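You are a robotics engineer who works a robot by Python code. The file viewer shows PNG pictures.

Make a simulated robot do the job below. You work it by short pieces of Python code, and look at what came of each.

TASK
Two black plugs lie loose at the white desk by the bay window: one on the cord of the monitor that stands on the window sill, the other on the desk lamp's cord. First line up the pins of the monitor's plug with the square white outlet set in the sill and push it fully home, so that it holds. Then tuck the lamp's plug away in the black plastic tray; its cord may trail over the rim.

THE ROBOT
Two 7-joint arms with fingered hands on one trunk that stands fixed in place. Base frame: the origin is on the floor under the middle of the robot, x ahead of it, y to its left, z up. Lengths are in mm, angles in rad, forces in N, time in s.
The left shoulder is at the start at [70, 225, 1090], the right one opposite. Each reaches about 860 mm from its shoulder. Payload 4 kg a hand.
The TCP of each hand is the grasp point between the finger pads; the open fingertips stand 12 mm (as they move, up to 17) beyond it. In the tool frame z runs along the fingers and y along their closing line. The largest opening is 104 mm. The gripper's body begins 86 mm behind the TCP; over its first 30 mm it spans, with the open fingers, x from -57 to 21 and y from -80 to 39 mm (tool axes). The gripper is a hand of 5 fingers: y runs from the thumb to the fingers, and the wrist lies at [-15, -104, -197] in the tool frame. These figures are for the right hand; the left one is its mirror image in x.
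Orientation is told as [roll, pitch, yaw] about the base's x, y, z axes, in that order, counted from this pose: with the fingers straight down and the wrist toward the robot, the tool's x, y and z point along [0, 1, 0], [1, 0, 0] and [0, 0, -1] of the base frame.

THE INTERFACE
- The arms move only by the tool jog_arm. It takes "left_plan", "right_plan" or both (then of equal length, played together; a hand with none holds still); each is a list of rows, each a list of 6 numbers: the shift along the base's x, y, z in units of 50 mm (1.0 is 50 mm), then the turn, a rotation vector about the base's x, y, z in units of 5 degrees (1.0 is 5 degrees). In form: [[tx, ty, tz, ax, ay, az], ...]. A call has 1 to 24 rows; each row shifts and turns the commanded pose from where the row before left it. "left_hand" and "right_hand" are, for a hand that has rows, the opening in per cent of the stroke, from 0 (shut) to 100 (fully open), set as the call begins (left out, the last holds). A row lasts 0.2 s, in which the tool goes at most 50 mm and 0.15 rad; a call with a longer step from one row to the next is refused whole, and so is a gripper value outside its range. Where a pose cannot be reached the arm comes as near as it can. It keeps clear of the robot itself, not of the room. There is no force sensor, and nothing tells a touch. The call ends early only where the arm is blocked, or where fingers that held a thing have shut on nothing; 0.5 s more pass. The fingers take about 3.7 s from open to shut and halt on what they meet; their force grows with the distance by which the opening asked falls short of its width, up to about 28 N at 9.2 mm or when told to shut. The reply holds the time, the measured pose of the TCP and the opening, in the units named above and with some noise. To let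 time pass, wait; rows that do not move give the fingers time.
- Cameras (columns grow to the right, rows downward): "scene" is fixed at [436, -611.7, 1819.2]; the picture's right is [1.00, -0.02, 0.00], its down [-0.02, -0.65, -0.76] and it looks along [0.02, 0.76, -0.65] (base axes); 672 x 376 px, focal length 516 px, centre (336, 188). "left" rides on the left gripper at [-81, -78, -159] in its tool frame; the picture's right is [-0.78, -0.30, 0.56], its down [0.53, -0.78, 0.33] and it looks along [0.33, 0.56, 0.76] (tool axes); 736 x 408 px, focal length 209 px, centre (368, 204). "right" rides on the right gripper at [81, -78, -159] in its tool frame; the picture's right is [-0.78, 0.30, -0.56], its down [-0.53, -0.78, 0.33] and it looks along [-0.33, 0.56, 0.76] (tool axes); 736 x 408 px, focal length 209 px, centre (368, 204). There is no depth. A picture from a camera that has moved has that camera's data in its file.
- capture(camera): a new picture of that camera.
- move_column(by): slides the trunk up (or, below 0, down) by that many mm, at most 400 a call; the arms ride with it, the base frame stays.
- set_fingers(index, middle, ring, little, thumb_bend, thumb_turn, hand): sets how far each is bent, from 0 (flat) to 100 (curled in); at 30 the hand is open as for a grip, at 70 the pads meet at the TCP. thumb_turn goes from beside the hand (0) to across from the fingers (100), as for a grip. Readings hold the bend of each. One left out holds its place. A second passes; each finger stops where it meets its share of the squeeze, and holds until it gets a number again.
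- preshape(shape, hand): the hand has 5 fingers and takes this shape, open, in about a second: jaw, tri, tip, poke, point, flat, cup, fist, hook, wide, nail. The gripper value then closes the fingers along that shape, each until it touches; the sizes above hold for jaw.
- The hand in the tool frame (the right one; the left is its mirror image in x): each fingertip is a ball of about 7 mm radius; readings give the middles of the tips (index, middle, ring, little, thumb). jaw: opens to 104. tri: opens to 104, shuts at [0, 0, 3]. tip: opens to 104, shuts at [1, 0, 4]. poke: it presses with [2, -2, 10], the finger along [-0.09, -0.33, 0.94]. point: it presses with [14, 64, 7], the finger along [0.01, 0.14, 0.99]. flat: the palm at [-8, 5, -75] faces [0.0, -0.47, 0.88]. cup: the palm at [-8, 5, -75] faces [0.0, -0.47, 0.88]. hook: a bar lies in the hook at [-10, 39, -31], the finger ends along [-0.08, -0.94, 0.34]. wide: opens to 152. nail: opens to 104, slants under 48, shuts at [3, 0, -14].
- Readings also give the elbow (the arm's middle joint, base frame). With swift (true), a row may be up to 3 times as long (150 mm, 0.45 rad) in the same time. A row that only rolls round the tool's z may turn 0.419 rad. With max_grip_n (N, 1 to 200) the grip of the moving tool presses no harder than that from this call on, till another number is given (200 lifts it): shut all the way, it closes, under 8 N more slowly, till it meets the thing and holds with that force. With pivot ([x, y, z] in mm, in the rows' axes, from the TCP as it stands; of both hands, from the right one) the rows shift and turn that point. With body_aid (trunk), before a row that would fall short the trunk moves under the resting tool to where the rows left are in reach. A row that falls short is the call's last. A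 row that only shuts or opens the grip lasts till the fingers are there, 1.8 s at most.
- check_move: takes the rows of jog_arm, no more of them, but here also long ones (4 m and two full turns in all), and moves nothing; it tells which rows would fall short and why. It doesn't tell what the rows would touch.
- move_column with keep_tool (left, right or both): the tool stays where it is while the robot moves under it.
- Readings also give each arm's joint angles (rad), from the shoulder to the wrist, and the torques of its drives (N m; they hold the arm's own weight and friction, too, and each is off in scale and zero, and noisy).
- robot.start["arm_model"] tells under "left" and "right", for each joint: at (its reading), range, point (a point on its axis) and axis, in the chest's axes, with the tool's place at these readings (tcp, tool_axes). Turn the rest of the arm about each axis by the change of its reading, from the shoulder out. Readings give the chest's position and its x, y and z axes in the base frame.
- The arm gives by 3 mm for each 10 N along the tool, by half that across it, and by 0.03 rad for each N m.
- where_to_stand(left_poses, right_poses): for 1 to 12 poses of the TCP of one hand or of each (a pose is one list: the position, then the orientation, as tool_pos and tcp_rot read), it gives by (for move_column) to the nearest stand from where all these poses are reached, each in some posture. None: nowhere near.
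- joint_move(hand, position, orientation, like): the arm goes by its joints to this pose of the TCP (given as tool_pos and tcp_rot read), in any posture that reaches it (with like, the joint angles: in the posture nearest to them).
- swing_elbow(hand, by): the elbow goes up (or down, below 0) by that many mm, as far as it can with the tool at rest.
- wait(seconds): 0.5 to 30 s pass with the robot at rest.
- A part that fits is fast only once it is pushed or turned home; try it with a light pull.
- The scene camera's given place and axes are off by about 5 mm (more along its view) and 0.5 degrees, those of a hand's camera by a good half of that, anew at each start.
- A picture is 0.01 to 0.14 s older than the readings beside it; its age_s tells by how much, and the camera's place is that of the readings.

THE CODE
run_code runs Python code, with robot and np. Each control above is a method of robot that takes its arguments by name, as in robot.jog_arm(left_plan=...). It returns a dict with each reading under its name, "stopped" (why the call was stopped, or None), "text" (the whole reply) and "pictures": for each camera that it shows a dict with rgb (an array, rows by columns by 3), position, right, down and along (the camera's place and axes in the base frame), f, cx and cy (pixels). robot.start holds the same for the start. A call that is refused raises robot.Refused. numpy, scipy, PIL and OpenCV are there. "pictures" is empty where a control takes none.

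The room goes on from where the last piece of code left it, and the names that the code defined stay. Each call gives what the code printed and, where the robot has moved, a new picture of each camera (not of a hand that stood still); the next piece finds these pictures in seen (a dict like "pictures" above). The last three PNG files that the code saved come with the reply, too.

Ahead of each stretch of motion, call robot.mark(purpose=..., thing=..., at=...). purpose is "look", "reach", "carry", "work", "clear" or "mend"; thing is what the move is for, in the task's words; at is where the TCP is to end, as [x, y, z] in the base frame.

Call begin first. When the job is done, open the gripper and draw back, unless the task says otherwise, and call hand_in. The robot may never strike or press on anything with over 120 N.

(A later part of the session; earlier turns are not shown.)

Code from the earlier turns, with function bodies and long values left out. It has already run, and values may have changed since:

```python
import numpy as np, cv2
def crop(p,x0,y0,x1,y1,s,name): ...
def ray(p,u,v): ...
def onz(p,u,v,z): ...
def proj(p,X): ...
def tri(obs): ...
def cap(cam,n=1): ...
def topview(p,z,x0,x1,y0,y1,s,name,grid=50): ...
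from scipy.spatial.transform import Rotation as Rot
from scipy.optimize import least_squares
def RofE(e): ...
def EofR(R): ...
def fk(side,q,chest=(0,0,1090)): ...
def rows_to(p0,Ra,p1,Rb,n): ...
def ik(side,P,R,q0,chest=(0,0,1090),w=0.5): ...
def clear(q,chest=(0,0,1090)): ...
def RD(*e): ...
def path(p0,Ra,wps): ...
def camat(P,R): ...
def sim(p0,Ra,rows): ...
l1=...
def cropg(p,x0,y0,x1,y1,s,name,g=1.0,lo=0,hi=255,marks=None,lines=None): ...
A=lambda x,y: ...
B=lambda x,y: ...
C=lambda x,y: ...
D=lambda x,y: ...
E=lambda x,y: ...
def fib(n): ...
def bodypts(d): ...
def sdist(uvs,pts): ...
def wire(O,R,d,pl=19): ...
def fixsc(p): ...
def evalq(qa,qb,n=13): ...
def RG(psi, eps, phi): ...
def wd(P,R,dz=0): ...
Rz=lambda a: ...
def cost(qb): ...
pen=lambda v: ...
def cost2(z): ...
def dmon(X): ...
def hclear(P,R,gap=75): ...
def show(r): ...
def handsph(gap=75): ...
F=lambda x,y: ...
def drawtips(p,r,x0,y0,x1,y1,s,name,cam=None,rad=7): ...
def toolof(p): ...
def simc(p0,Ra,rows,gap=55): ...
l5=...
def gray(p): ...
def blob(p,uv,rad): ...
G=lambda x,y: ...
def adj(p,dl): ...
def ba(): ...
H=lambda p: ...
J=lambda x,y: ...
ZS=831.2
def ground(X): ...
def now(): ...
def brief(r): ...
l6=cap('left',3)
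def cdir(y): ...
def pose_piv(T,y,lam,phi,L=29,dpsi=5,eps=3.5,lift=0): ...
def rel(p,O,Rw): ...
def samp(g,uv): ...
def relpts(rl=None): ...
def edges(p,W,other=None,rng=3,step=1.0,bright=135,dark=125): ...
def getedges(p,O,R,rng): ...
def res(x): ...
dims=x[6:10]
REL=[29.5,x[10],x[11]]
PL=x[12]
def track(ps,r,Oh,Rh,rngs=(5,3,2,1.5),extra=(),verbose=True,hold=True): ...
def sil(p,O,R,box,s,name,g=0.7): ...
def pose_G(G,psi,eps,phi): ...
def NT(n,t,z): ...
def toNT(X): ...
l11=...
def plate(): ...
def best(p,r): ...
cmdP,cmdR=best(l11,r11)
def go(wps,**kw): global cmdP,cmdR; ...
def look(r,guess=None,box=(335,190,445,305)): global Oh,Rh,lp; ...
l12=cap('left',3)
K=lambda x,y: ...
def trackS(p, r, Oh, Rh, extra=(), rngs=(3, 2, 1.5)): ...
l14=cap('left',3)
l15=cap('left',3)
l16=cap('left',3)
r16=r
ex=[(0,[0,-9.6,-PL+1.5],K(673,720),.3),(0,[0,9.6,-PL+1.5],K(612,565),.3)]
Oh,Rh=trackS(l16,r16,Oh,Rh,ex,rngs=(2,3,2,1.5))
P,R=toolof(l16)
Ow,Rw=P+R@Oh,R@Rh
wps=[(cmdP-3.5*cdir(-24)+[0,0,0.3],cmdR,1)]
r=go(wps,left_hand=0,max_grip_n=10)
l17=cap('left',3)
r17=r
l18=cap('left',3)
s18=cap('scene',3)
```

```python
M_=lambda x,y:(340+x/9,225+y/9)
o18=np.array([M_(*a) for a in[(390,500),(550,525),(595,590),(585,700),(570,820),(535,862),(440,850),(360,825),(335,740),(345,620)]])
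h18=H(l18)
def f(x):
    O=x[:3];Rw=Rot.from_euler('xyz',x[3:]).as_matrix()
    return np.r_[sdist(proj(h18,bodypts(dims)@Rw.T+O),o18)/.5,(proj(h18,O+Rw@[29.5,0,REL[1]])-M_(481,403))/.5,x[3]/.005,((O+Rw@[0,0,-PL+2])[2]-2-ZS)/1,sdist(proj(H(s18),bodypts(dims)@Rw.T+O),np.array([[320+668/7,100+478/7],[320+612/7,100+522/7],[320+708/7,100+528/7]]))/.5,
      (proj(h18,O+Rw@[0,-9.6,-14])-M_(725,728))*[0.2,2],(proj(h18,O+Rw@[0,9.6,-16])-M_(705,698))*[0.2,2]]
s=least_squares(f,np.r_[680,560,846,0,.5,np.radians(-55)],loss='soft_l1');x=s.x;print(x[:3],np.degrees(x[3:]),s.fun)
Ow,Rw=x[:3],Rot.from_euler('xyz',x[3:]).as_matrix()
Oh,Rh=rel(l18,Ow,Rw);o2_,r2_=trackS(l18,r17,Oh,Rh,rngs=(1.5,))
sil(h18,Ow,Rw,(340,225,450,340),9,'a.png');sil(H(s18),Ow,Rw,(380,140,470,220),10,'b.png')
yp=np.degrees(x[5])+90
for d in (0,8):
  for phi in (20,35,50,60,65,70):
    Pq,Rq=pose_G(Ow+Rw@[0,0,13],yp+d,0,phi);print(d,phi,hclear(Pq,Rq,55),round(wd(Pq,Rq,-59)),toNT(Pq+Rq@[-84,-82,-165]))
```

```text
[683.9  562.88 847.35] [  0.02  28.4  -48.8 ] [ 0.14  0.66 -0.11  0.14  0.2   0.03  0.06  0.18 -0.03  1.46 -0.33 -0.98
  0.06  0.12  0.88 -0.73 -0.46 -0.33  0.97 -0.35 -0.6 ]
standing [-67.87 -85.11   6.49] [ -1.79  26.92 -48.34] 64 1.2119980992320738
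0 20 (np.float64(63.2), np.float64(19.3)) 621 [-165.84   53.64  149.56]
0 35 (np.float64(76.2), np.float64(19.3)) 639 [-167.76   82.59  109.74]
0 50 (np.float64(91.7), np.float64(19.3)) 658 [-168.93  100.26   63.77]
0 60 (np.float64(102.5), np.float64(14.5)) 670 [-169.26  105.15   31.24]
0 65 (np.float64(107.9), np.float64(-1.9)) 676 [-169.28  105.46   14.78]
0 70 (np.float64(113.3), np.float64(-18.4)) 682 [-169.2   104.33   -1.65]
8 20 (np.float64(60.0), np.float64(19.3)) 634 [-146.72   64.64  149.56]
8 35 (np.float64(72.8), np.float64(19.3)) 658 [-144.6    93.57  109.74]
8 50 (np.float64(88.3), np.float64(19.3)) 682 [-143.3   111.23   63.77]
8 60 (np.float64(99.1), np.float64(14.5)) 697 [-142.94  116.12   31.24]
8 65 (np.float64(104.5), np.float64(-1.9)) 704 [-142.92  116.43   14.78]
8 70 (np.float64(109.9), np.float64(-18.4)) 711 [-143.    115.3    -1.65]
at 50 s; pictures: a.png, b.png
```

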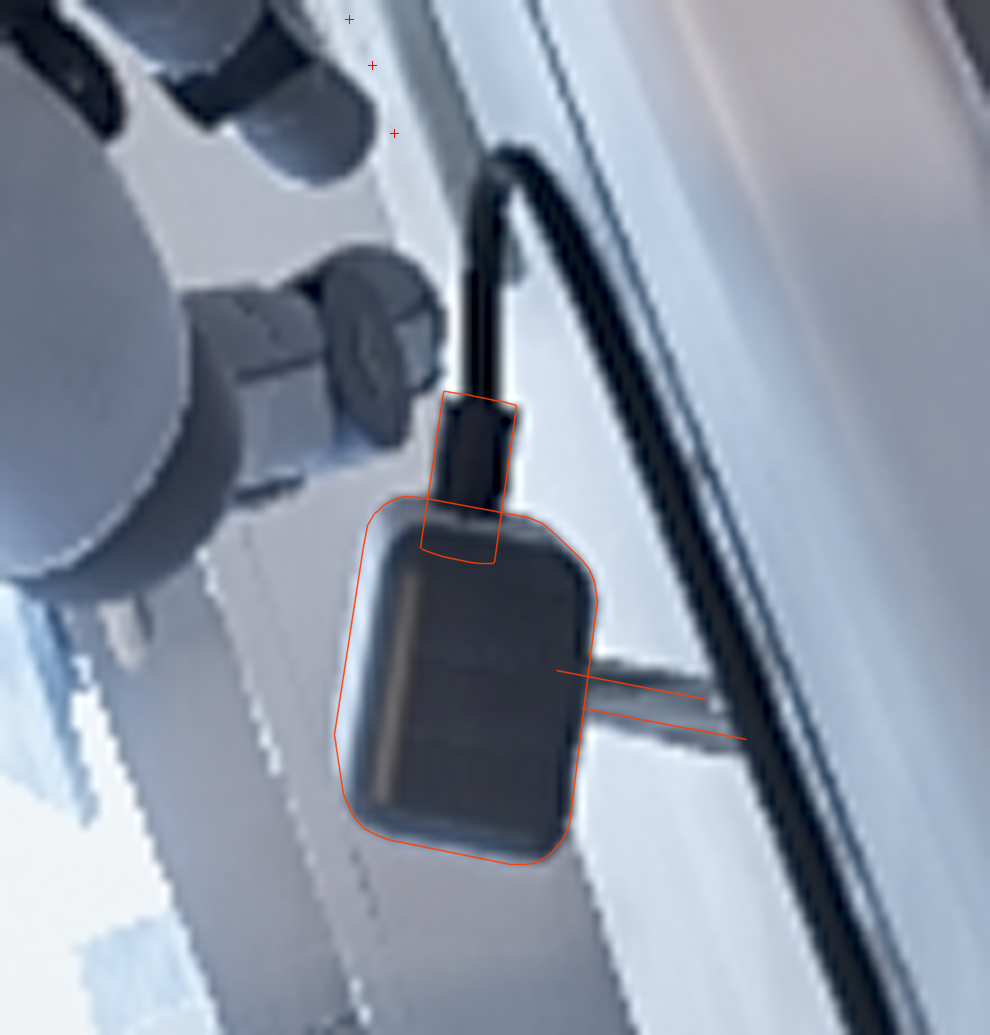

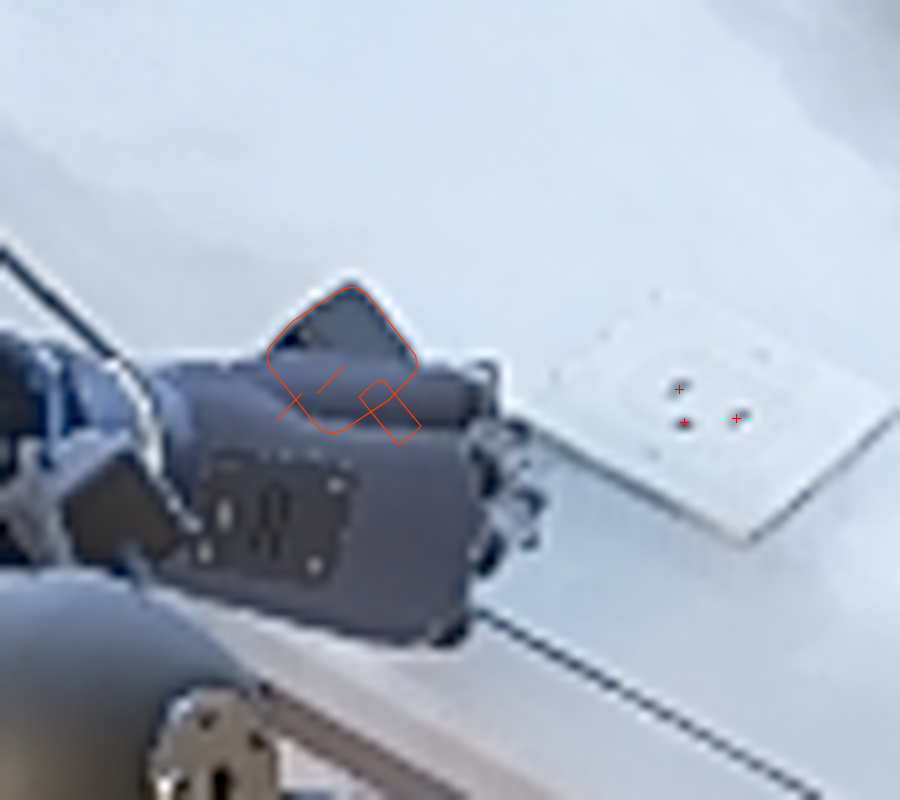

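```python
P,R=toolof(l18);dl=np.array(r17['left_tool_pos'])-P;print(dl,cmdP-P)
Gt=Ow+Rw@[0,-2,13.5]+dl/2
wps=[(cmdP+[0,0,30],RG(-22,0,58),2),pose_G(Gt+[4,-18,45],15,0,42)+(6,),pose_G(Gt+[0,0,28],yp+1,0,29)+(4,),pose_G(Gt,yp+2,0,27)+(3,)]
rows=path(cmdP,cmdR,wps);print(simc(cmdP,cmdR,rows,58).T);t=robot.check_move(left_plan=rows)['text'];print(t)
def plugclear(P,R,gap,Ow,Rw):
    Sp=handsph(gap);W=(Sp[:,:3]@R.T+P-Ow)@Rw-[0,0,12.5];return round((np.linalg.norm(np.maximum(np.abs(W)-[16,15,12],0),axis=1)-Sp[:,3]).min(),1)
p_,R_=cmdP.copy(),cmdR.copy();pcs=[]
for r_ in rows:
    p_=p_+np.array(r_[:3])*50;R_=Rot.from_rotvec(np.radians(np.array(r_[3:])*5)).as_matrix()@R_;pcs.append(plugclear(p_,R_,58,Ow,Rw))
print(np.array(pcs))
if t.startswith('every') and min(pcs)>5:
    robot.mark(purpose='mend',thing="monitor's plug",at=list(wps[-1][0]))
    r=go(wps,left_hand=56);brief(r)
    l19=cap('left',3);r19=r;s19=cap('scene',2);Oh,Rh=rel(l19,Ow,Rw);Oh,Rh=trackS(l19,r,Oh,Rh)
    print([Rh.T@(np.array(r['left_fingertips'][i])-Oh) for i in(0,4)])
    P,R=toolof(l19);sil(H(l19),P+R@Oh,R@Rh,(335,190,445,305),9,'a.png');sil(H(s19),Ow,Rw,(380,140,470,220),10,'b.png')
    P,R=best(l19,r);print([Rw.T@(P+R@r['left_fingertips'][i]-Ow) for i in(0,4)])
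```

```text
[-0.53  0.85 -0.5 ] [-1.32  0.94 -0.81]
[[145.9 141.3 136.5 131.9 127.4 123.1 118.7 109.1  98.4  87.7  77.3  67.1
   66.3  66.3  67.5]
 [ 31.8  46.7  49.2  51.9  54.8  57.9  61.2  64.5  60.1  55.8  51.7  47.5
   38.1  28.8  19.5]
 [499.  502.  511.  523.  535.  550.  565.  581.  594.  607.  620.  633.
  632.  632.  631. ]]
every row is in reach
left fingertips at the last pose, as now bent (base frame): [[692.0, 560.0, 858.0], [696.0, 545.0, 909.0], [687.0, 550.0, 924.0], [681.0, 555.0, 934.0], [675.0, 546.0, 860.0]]
[25.3 33.  32.7 32.5 32.3 32.1 32.  32.2 28.5 25.  21.4 17.7 14.1 13.2
 10.2]
None [688.9, 557.1, 862.6] [26.99 -0.06 43.2 ] gap 58.4 [47.0, 93.0, 95.0, 96.0, 48.0, 100.0] [-0.2, 35.6, 4.4] [0.8, -37.7, 3.4] 
 q [1.389, 0.497, -0.668, 0.517, 0.066, -1.443, 0.412] tq [24.31, 2.15, 2.8, 4.63, -0.46, 0.43, -0.08] [362.0, 371.4, 992.0] [0.4, 0.3, 1031.2]
standing [-73.75 -83.9    7.87] [  0.05  28.53 -49.52] 86 0.26174138386359685
[array([-1.61, 32.5 , 13.24]), array([  0.43, -40.74,  15.82])]
[array([-1.42, 35.69, 12.59]), array([ -0.18, -37.58,  14.72])]
at 54 s; pictures: scene, left, a.png, b.png
```

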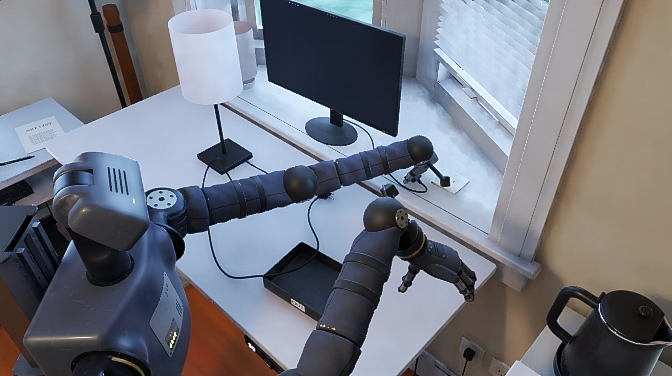

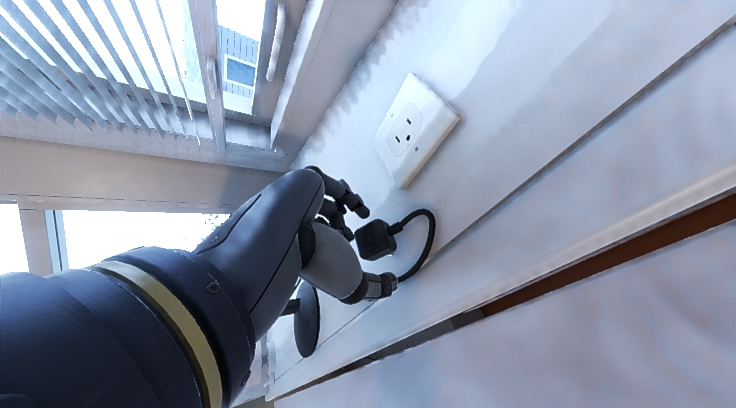

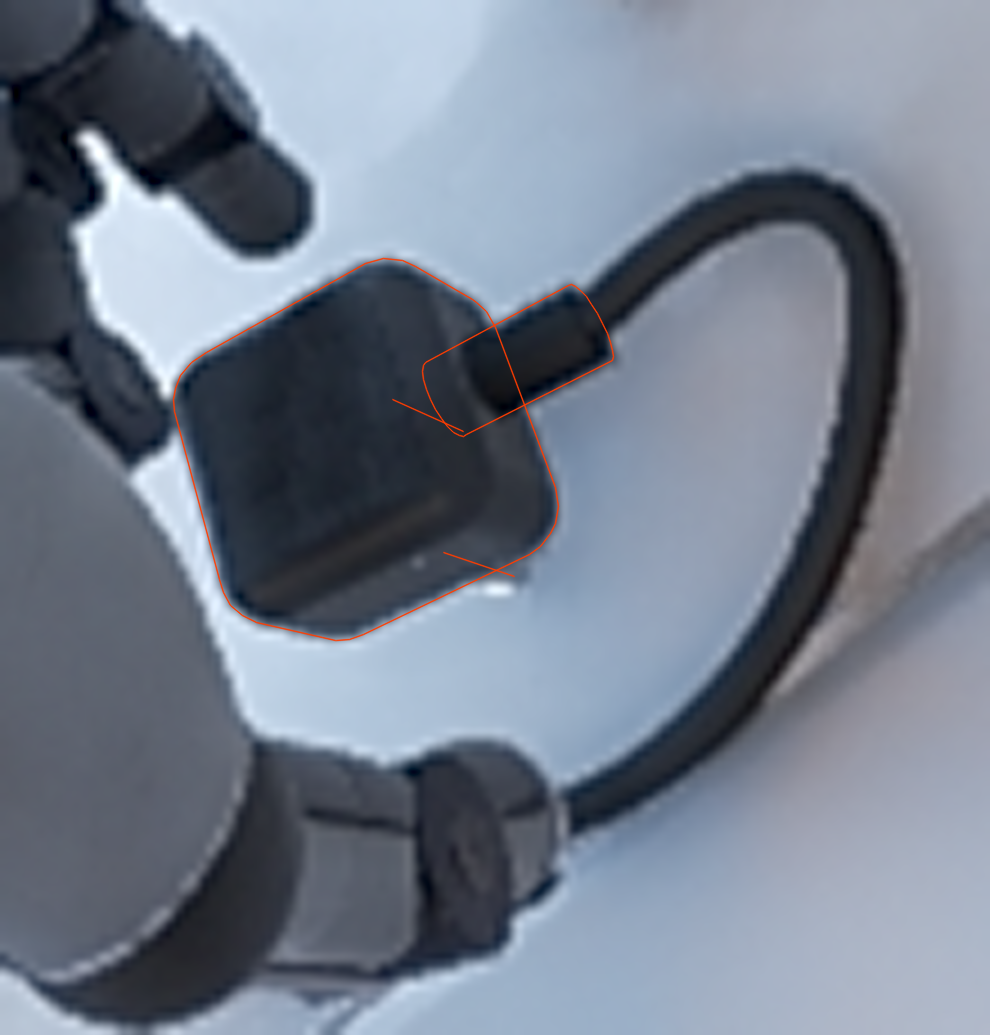

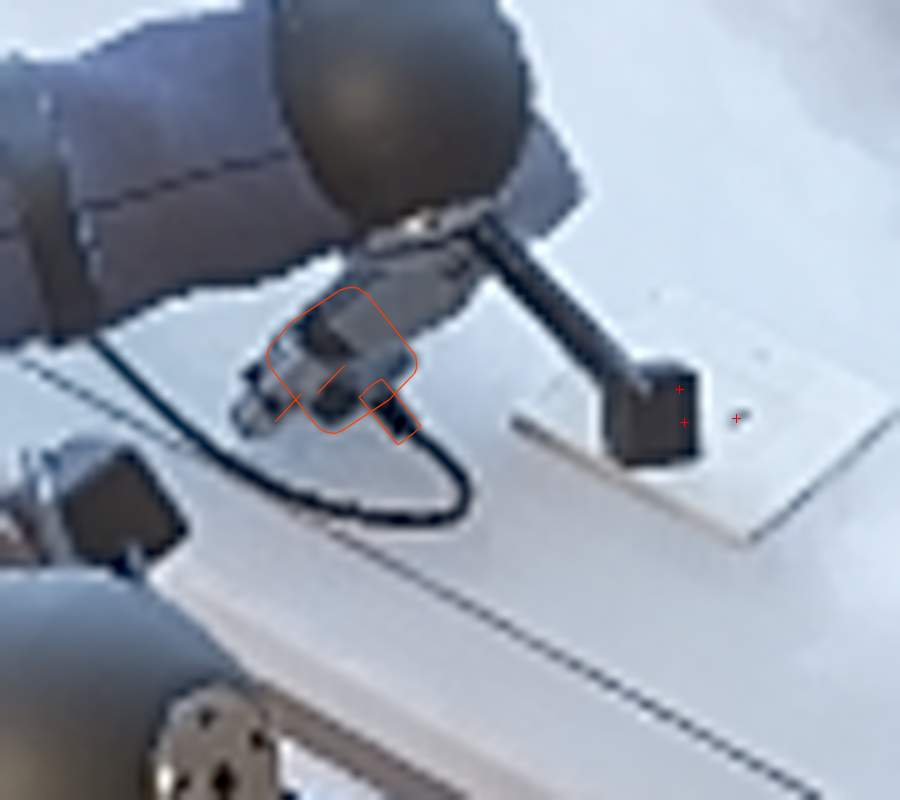

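```python
r=robot.jog_arm(left_plan=[[0]*6]*2,left_hand=0,max_grip_n=8);brief(r)
GT=(np.array(r['left_fingertips'][0])+r['left_fingertips'][4])/2;print(GT)
l20=look(r);r20=r
```

```text
None [689.1, 557.4, 862.9] [26.99  0.06 43.2 ] gap 29.3 [60.0, 98.0, 100.0, 100.0, 57.0, 100.0] [0.3, 19.1, 3.8] [0.1, -23.2, 1.7] 
 q [1.389, 0.497, -0.668, 0.515, 0.068, -1.442, 0.412] tq [24.88, 2.79, 2.26, 5.15, -0.51, 0.36, -0.09] [362.0, 371.4, 992.0] [0.4, 0.4, 1031.2]
[ 0.2  -2.05  2.75]
G cam [-79.73 -77.81  21.9 ] G read [-79.43 -77.64  21.23] cmd [-78.91 -77.51  20.88] [26.83 -0.05 43.14]
n [(44, 4)] rms 0.13 sd [0.48 0.7  0.74] [1.7  1.5  0.79]
plug O [682.14 562.87 847.19] side,lean,yaw [ -0.7   26.43 -50.84] pin tips [676.93 568.93 831.12] index,thumb in plug [-1.19 20.37 14.32] [  1.67 -21.79  17.18] rel tilt 0.4
at 56 s; pictures: scene, left, a.png, b.png
```

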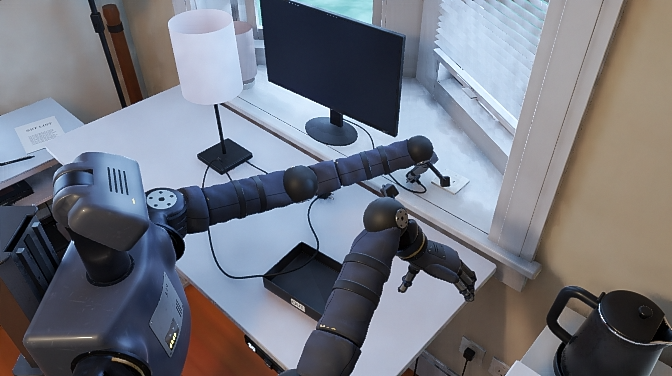

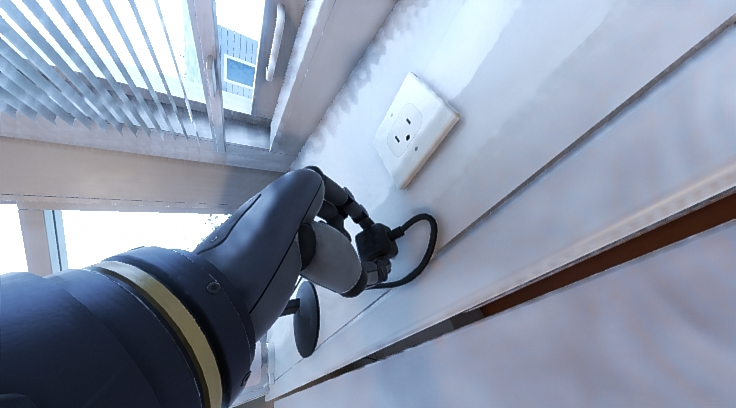

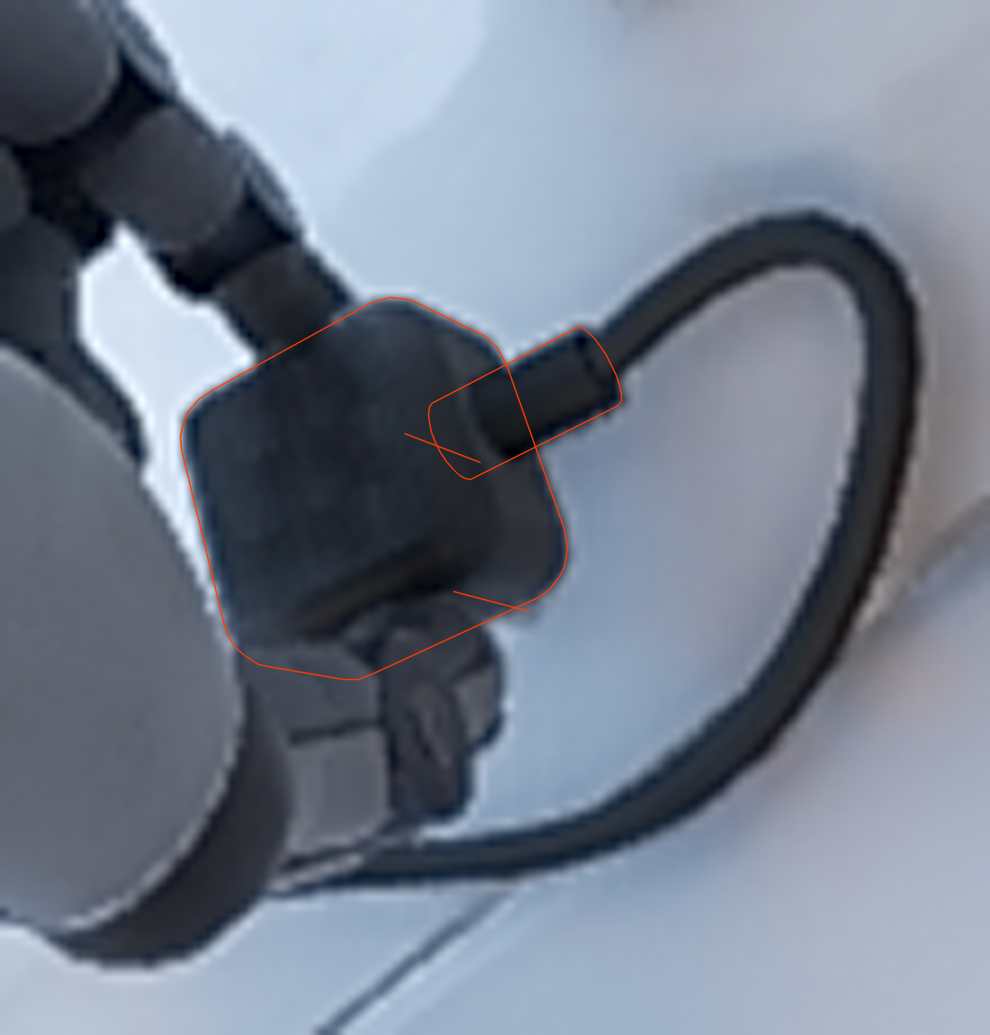

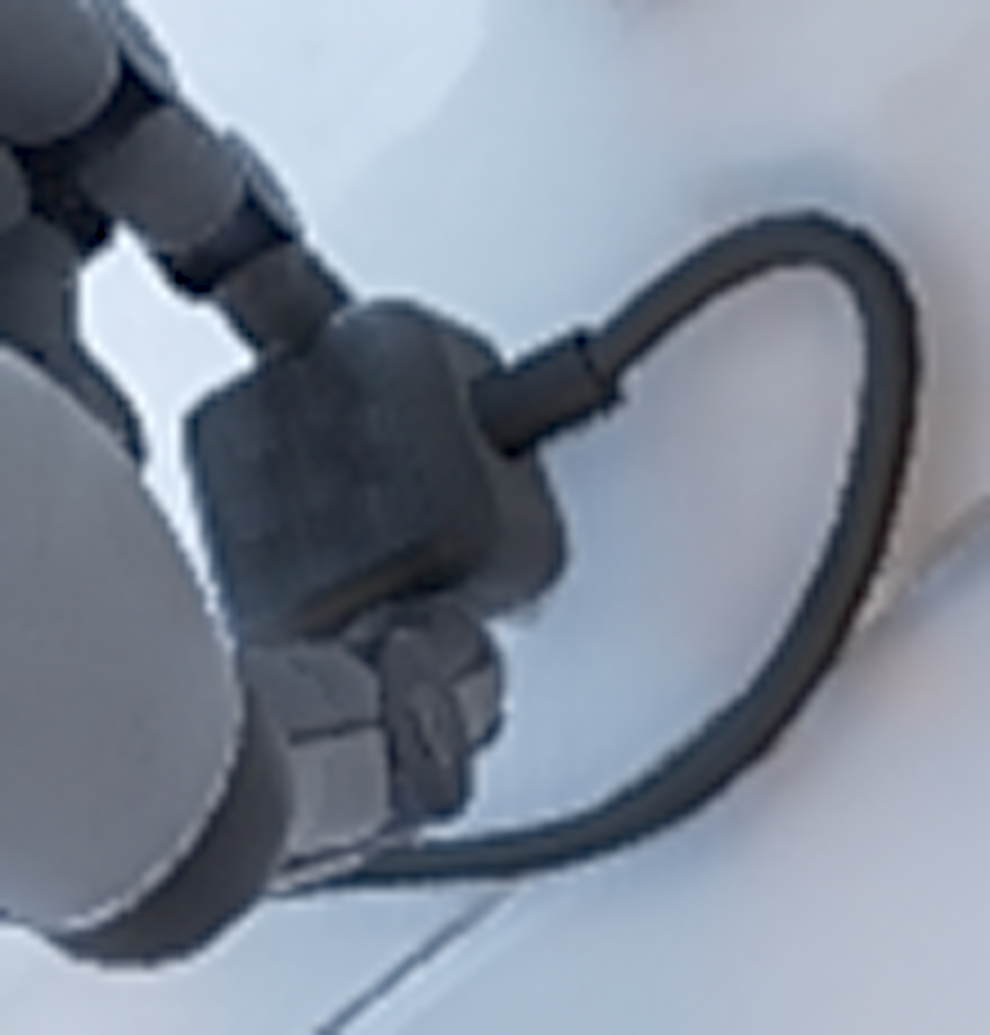

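```python
G0=cmdP+cmdR@GT;g=toNT(G0)
wps=[pose_G(NT(g[0]-1,g[1]+3,G0[2]-1),30,0,39)+(4,),pose_G(NT(g[0]-2,g[1]+8,G0[2]-1.6),18,0,53)+(4,),pose_G(NT(g[0]-4,g[1]+14,G0[2]-2),6,0,67)+(4,)]
rows=path(cmdP,cmdR,wps);print(simc(cmdP,cmdR,rows,28).T);t=robot.check_move(left_plan=rows)['text'];print(t)
if t.startswith('every'):
    robot.mark(purpose='work',thing="monitor's plug",at=list(wps[-1][0]))
    r=go(wps);brief(r)
    l21=look(r,(0,32,-87));r21=r
```

```text
[[ 72.2  77.2  82.3  87.5  93.4  99.3 105.3 111.2 117.1 122.9 127.4 127.9]
 [ 19.3  19.1  18.9  18.6  18.6  18.4  18.3  18.2  18.1  17.9  17.9  17.9]
 [628.  624.  619.  615.  610.  604.  598.  593.  585.  578.  571.  564. ]]
every row is in reach
left fingertips at the last pose, as now bent (base frame): [[715.0, 547.0, 858.0], [697.0, 495.0, 889.0], [694.0, 493.0, 906.0], [693.0, 493.0, 919.0], [673.0, 541.0, 858.0]]
None [696.4, 540.7, 860.0] [66.98  0.    6.02] gap 27.7 [60.0, 100.0, 100.0, 100.0, 58.0, 100.0] [0.2, 20.6, 3.9] [0.0, -22.8, 2.3] 
 q [1.119, 0.709, -0.974, 1.126, -0.075, -1.332, 0.056] tq [21.0, 4.64, 6.28, 2.41, -0.66, 0.13, 0.0] [309.7, 425.5, 929.0] [0.3, 0.2, 1031.3]
G cam [-84.52 -61.42  18.45] G read [-84.02 -62.5   19.81] cmd [-82.91 -63.51  18.88] [66.98  0.05  5.89]
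n [(40, 0)] rms 0.2 sd [0.63 0.76 1.09] [1.5  1.27 2.96]
plug O [695.53 552.47 845.17] side,lean,yaw [ -0.87  32.94 -87.81] pin tips [694.89 562.21 830.11] index,thumb in plug [ 0.08 20.89 14.8 ] [  3.47 -22.36  16.91] rel tilt 34.0
at 59 s; pictures: scene, left, a.png, b.png
```

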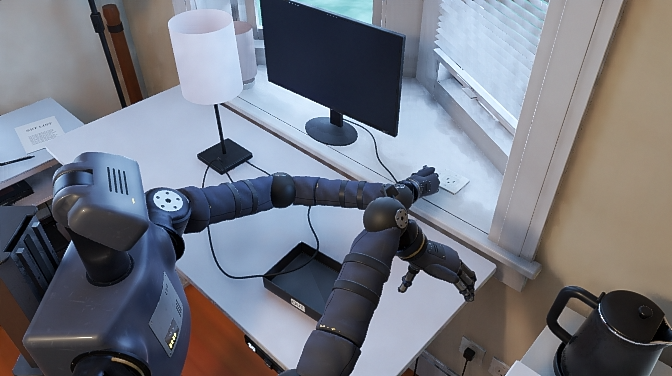

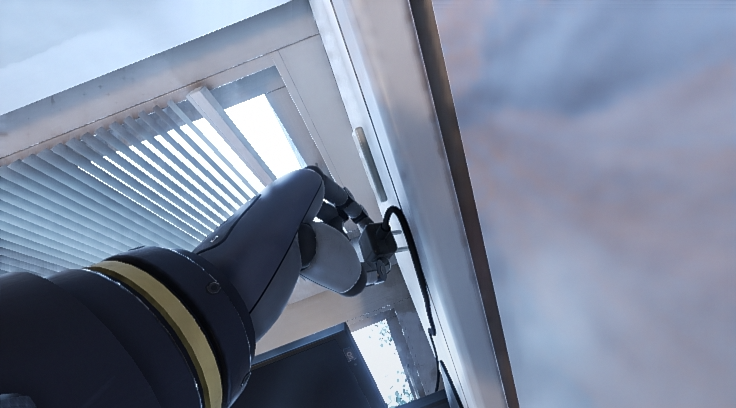

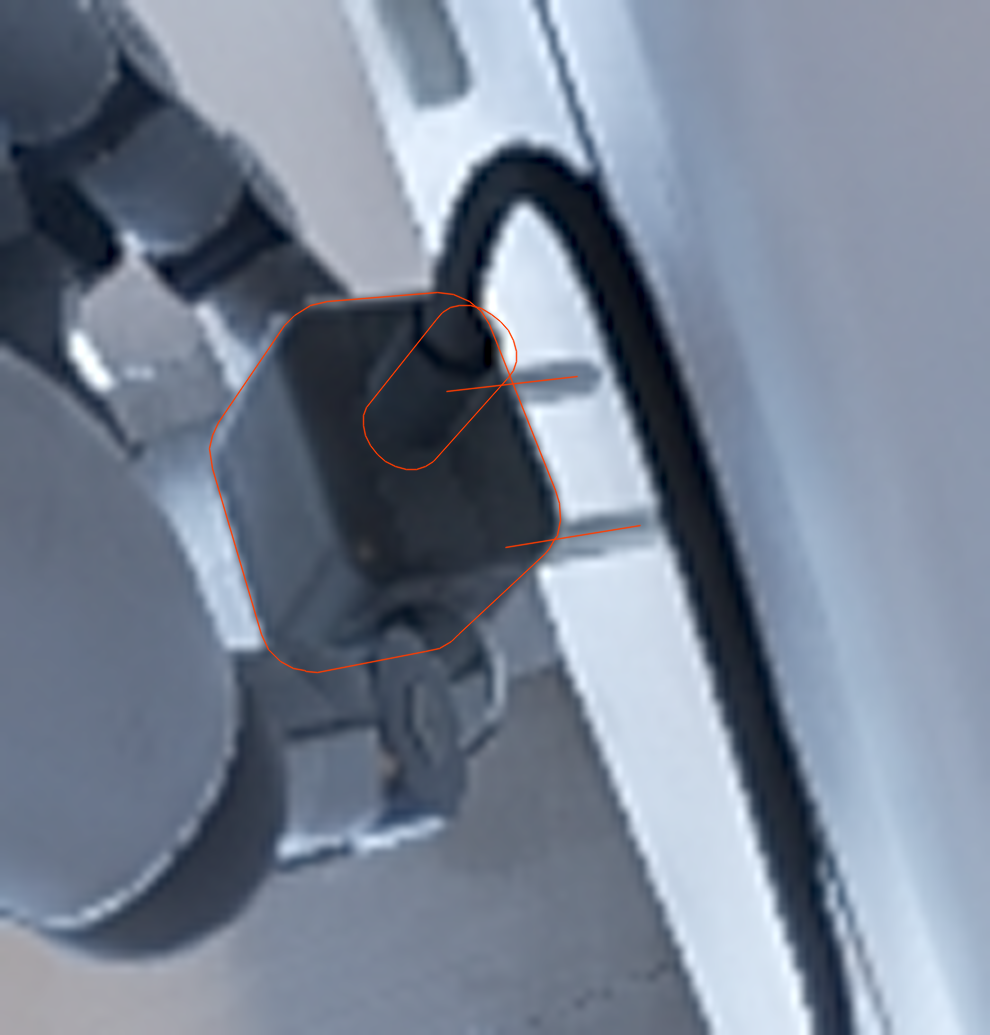

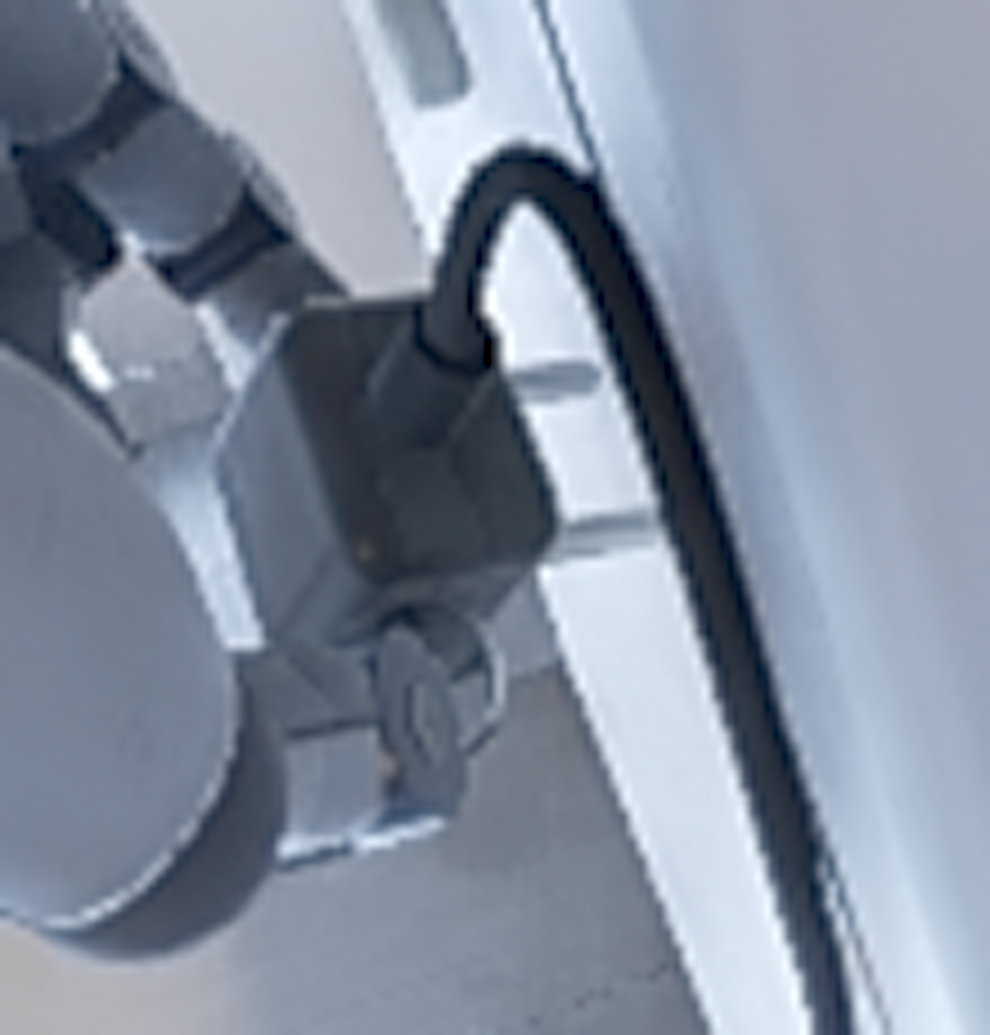

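```python
Oh21,Rh21=Oh.copy(),Rh.copy()
def pose6(O,e): return np.r_[O,np.radians(e)]
groups=[([l1,l5,l6],pose6([766.6,633,849],[0,15.5,-22]),[(0,-1,E(646,872)),(0,1,E(533,768))]),
 ([l11],pose6([737,524.7,846.2],[.7,28.2,-130.3]),[(0,-1,(325+631/8,190+503/8)),(0,1,(325+573/8,190+376/8))]),
 ([l12],pose6([739.1,525,846.3],[-5,28.5,-124]),[(0,-1,K(742,487)),(0,1,K(670,352))]),
 ([l14],pose6([712.3,505.3,847],[1,28.8,-127]),[(0,-1,K(697,546)),(0,1,K(623,366))]),
 ([l15],pose6(NT(-111.2,-36.3,845.7),[0,29.2,-120.2]),[(0,-1,K(697,640)),(0,1,K(626,476))]),
 ([l16],pose6([690.3,512.6,844.6],[-2.7,31,-112.8]),[(0,-1,K(672,720)),(0,1,K(611,565))]),
 ([l18],pose6([683.9,562.9,847.3],[0,28.4,-48.8]),[]),
 ([l19],pose6(NT(-73.75,-83.9,847.2),[0,28.5,-49.5]),[]),
 ([l21],pose6([695.5,552.5,845.2],[0,32,-87.8]),[(0,1,K(582,378))])]
data=[]
for vs,x6,pins in groups:
    Rw_=Rot.from_euler('xyz',x6[3:]).as_matrix();data.append([(H(v),)+getedges(H(v),x6[:3],Rw_,1.5) for v in vs])
def gres(i,x6,sh):
    O=x6[:3];Rw_=Rot.from_euler('xyz',x6[3:]).as_matrix();W=bodypts(sh[:4])@Rw_.T+O;out=[]
    for hp,a,b in data[i]: out.append(sdist(proj(hp,W),a)/.4)
    for j,sg,uv in groups[i][2]: out.append((proj(data[i][j][0],O+Rw_@[sh[6],sg*sh[5],-sh[4]+2])-uv)/.25)
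    out.append([((O+Rw_@[0,0,-sh[4]+2])[2]-2-ZS)/1.2])
    if i==0: out.append((O-[766.6,633,849])/1.5)
    return np.concatenate(out)
from scipy.sparse import lil_matrix
x0=np.r_[dims,18.5,9.6,0,np.concatenate([g_[1] for g_ in groups])]
ns=[len(gres(i,groups[i][1],x0[:7])) for i in range(len(groups))];Js=lil_matrix((sum(ns),len(x0)));k=0
for i,n_ in enumerate(ns): Js[k:k+n_,:7]=1;Js[k:k+n_,7+6*i:13+6*i]=1;k+=n_
s=least_squares(lambda x:np.concatenate([gres(i,x[7+6*i:13+6*i],x[:7]) for i in range(len(groups))]),x0,jac_sparsity=Js,loss='soft_l1',x_scale=np.r_[np.ones(7),np.tile([1,1,1,.03,.03,.03],len(groups))],max_nfev=60)
print(s.x[:7],np.std(s.fun))
for i in range(len(groups)): print(s.x[7+6*i:10+6*i],np.degrees(s.x[10+6*i:13+6*i]))
shape=s.x[:7]
wps=[pose_G(NT(-80,-54,862),-12,0,61)+(4,),pose_G(NT(-72,-36,864),-29,0,56)+(4,),pose_G(NT(-62,-14,864.5),-41,0,53)+(4,)]
rows=path(cmdP,cmdR,wps);t=robot.check_move(left_plan=rows)['text'];print(t)
if t.startswith('every'):
    robot.mark(purpose='carry',thing="monitor's plug",at=list(wps[-1][0]))
    r=go(wps,left_hand=0,max_grip_n=20);brief(r)
    GT=(np.array(r['left_fingertips'][0])+r['left_fingertips'][4])/2
    l22=look(r);r22=r
```

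```text
[32.78 30.92 24.57  5.59 18.71  9.39  0.19] 0.5923352461929204
[766.37 632.71 849.13] [ -1.23  15.98 -21.94]
[736.77 524.6  846.49] [   0.86   28.84 -130.41]
[738.94 525.07 846.58] [  -5.21   29.38 -122.03]
[711.86 504.96 847.23] [   0.93   28.85 -127.15]
[693.02 505.15 845.89] [  -0.79   29.74 -121.06]
[690.46 512.59 844.79] [  -2.28   31.48 -112.73]
[686.38 567.35 846.32] [ -4.98  27.72 -51.55]
[686.46 565.31 847.55] [  1.1   28.74 -49.17]
[693.3  547.16 844.88] [ -0.96  30.   -86.09]
every row is in reach
left fingertips at the last pose, as now bent (base frame): [[761.0, 510.0, 864.0], [715.0, 491.0, 909.0], [716.0, 495.0, 926.0], [717.0, 499.0, 939.0], [728.0, 538.0, 865.0]]
None [744.5, 522.2, 866.8] [ 52.88  -0.4  -41.02] gap 25.8 [61.0, 100.0, 100.0, 100.0, 58.0, 100.0] [-0.6, 18.6, 4.0] [-1.4, -22.1, 3.1] 
 q [1.148, 0.962, -0.944, 1.145, 0.983, -0.663, -0.846] tq [20.17, 6.13, 8.69, 2.87, -0.18, 1.01, -0.05] [258.1, 486.3, 957.5] [0.4, 0.5, 1032.2]
G cam [-62.55 -14.13  24.14] G read [-61.04 -13.97  24.55] cmd [-62.06 -13.69  23.76] [ 52.88  -0.35 -41.01]
n [(31, 0)] rms 0.25 sd [0.78 0.64 1.24] [1.62 2.45 3.05]
plug O [747.35 527.72 849.75] side,lean,yaw [   2.75   18.74 -125.94] pin tips [751.43 531.88 832.78] index,thumb in plug [ 1.64 20.04 14.25] [ -0.52 -20.61  15.1 ] rel tilt 33.9
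at 62 s; pictures: scene, left, a.png, b.png
```

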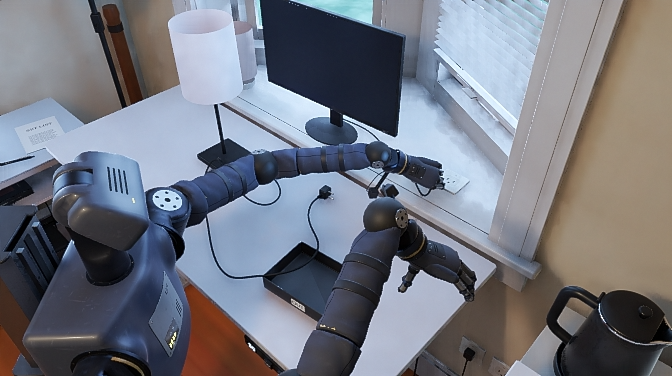

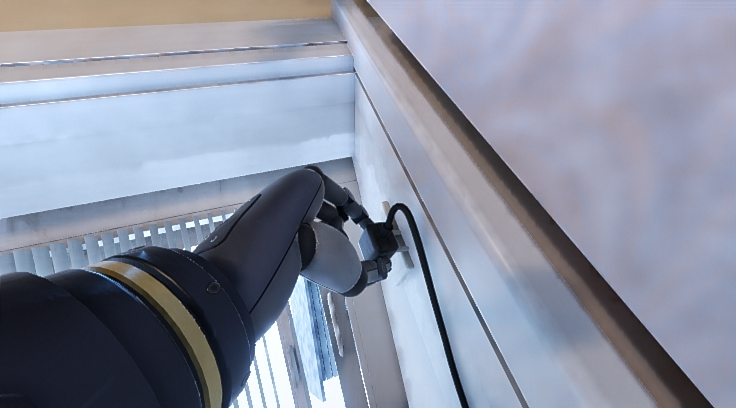

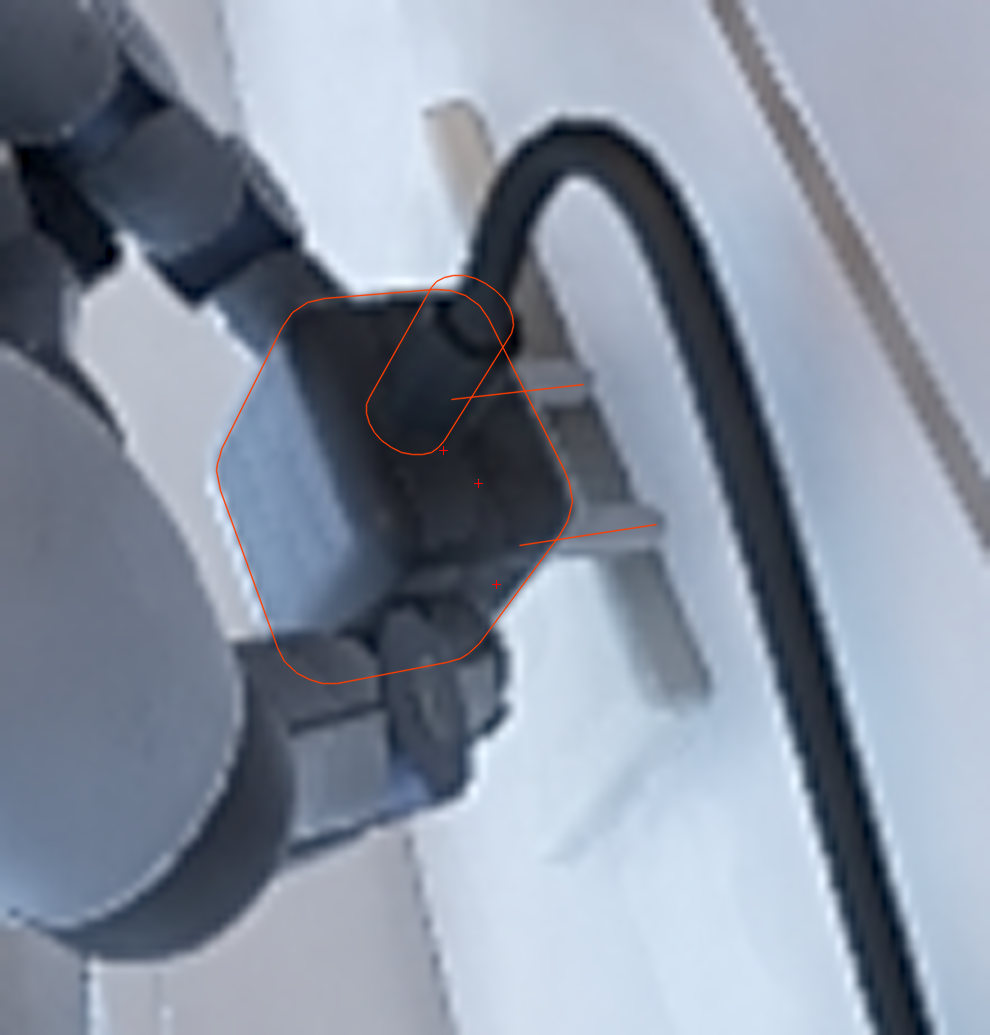

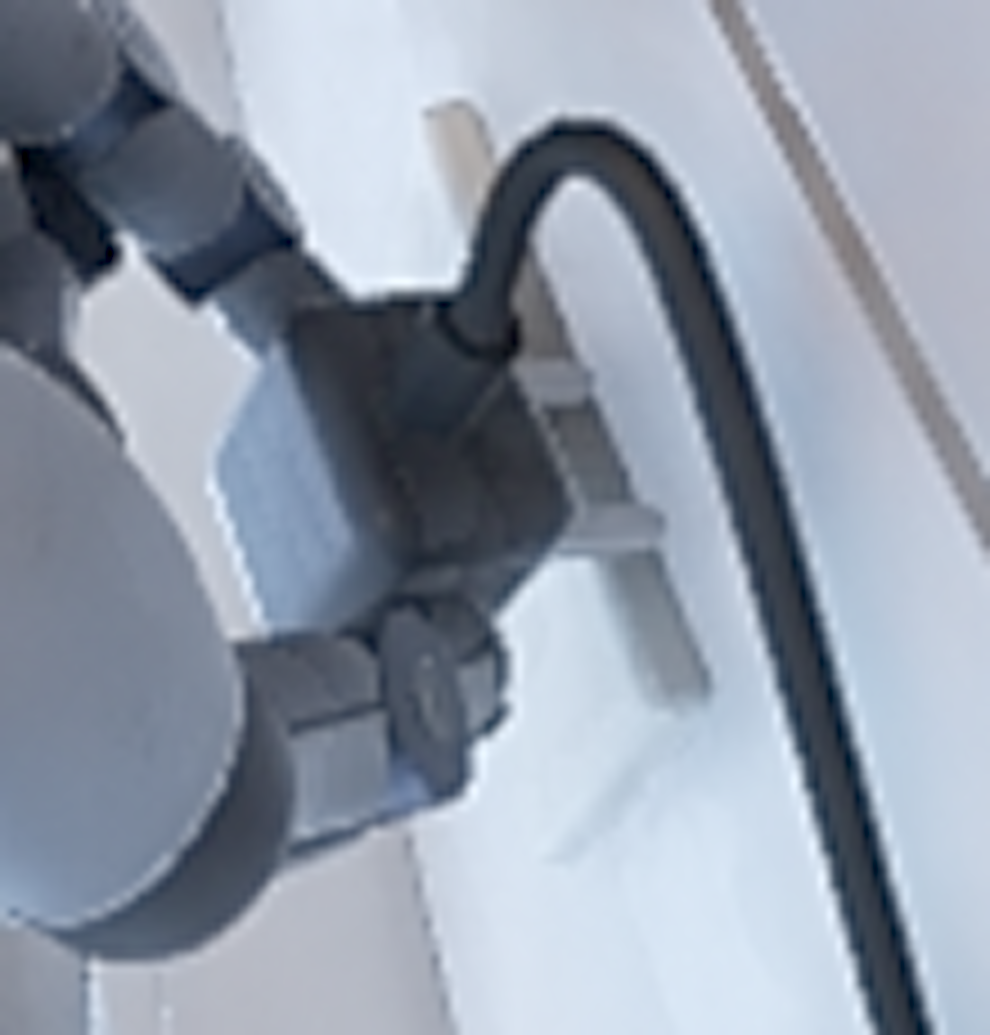

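```python
dims=shape[:4];PL=18.7;PS=9.5;REL=[29.2,14.4,4.3]
def EX(a,b,c):
    out=[]
    if a: out.append((0,[0,-PS,-PL+2],K(*a),.25))
    if b: out.append((0,[0,PS,-PL+2],K(*b),.25))
    if c: out.append((0,[29.2,0,14.4],K(*c),.3))
    return out
Oh,Rh=track([l22],r22,Oh,Rh,rngs=(3,3,1.5),extra=EX((645,526),(576,380),(479,318)))
wps=[pose_G(NT(-52,-10,864.7),-45,0,53)+(2,),pose_G(NT(-46,-10,865.7),-46,0,53)+(2,),pose_G(NT(-40.5,-10,866),-46,0,53)+(2,)]
robot.mark(purpose='work',thing="monitor's plug",at=list(wps[-1][0]))
r=go(wps);brief(r)
GT=(np.array(r['left_fingertips'][0])+r['left_fingertips'][4])/2
l23=look(r,(0,0,-135));r23=r
```

```text
n [(31, 0)] rms 0.2 sd [0.37 0.36 0.74] [0.56 0.54 0.8 ]
plug O [746.62 527.26 849.93] side,lean,yaw [   2.48   19.13 -128.1 ] pin tips [751.04 531.58 832.28] index,thumb in plug [ 0.14 20.46 13.65] [ -0.56 -20.23  14.81] rel tilt 33.7
None [761.0, 532.1, 869.2] [ 52.6    0.   -46.18] gap 25.7 [61.0, 100.0, 100.0, 100.0, 58.0, 100.0] [-0.6, 18.6, 4.0] [-1.4, -22.1, 3.1] 
 q [1.196, 0.908, -0.927, 0.97, 1.236, -0.649, -1.194] tq [21.46, 6.72, 8.26, 2.45, -0.26, 1.63, -0.17] [276.6, 472.9, 962.6] [0.0, 0.2, 1032.2]
G cam [-41.7   -8.98  27.54] G read [-42.23  -9.12  26.95] cmd [-40.5 -10.   26.7] [ 52.6   -0.09 -46.21]
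n [(55, 0)] rms 0.58 sd [0.47 0.74 1.  ] [1.12 0.81 6.47]
plug O [757.61 525.76 851.56] side,lean,yaw [   3.19   -7.26 -124.15] pin tips [757.14 523.22 833.04] index,thumb in plug [-4.51 19.13 15.02] [-11.8  -20.82  18.01] rel tilt 58.8
at 64 s; pictures: scene, left, a.png, b.png
```

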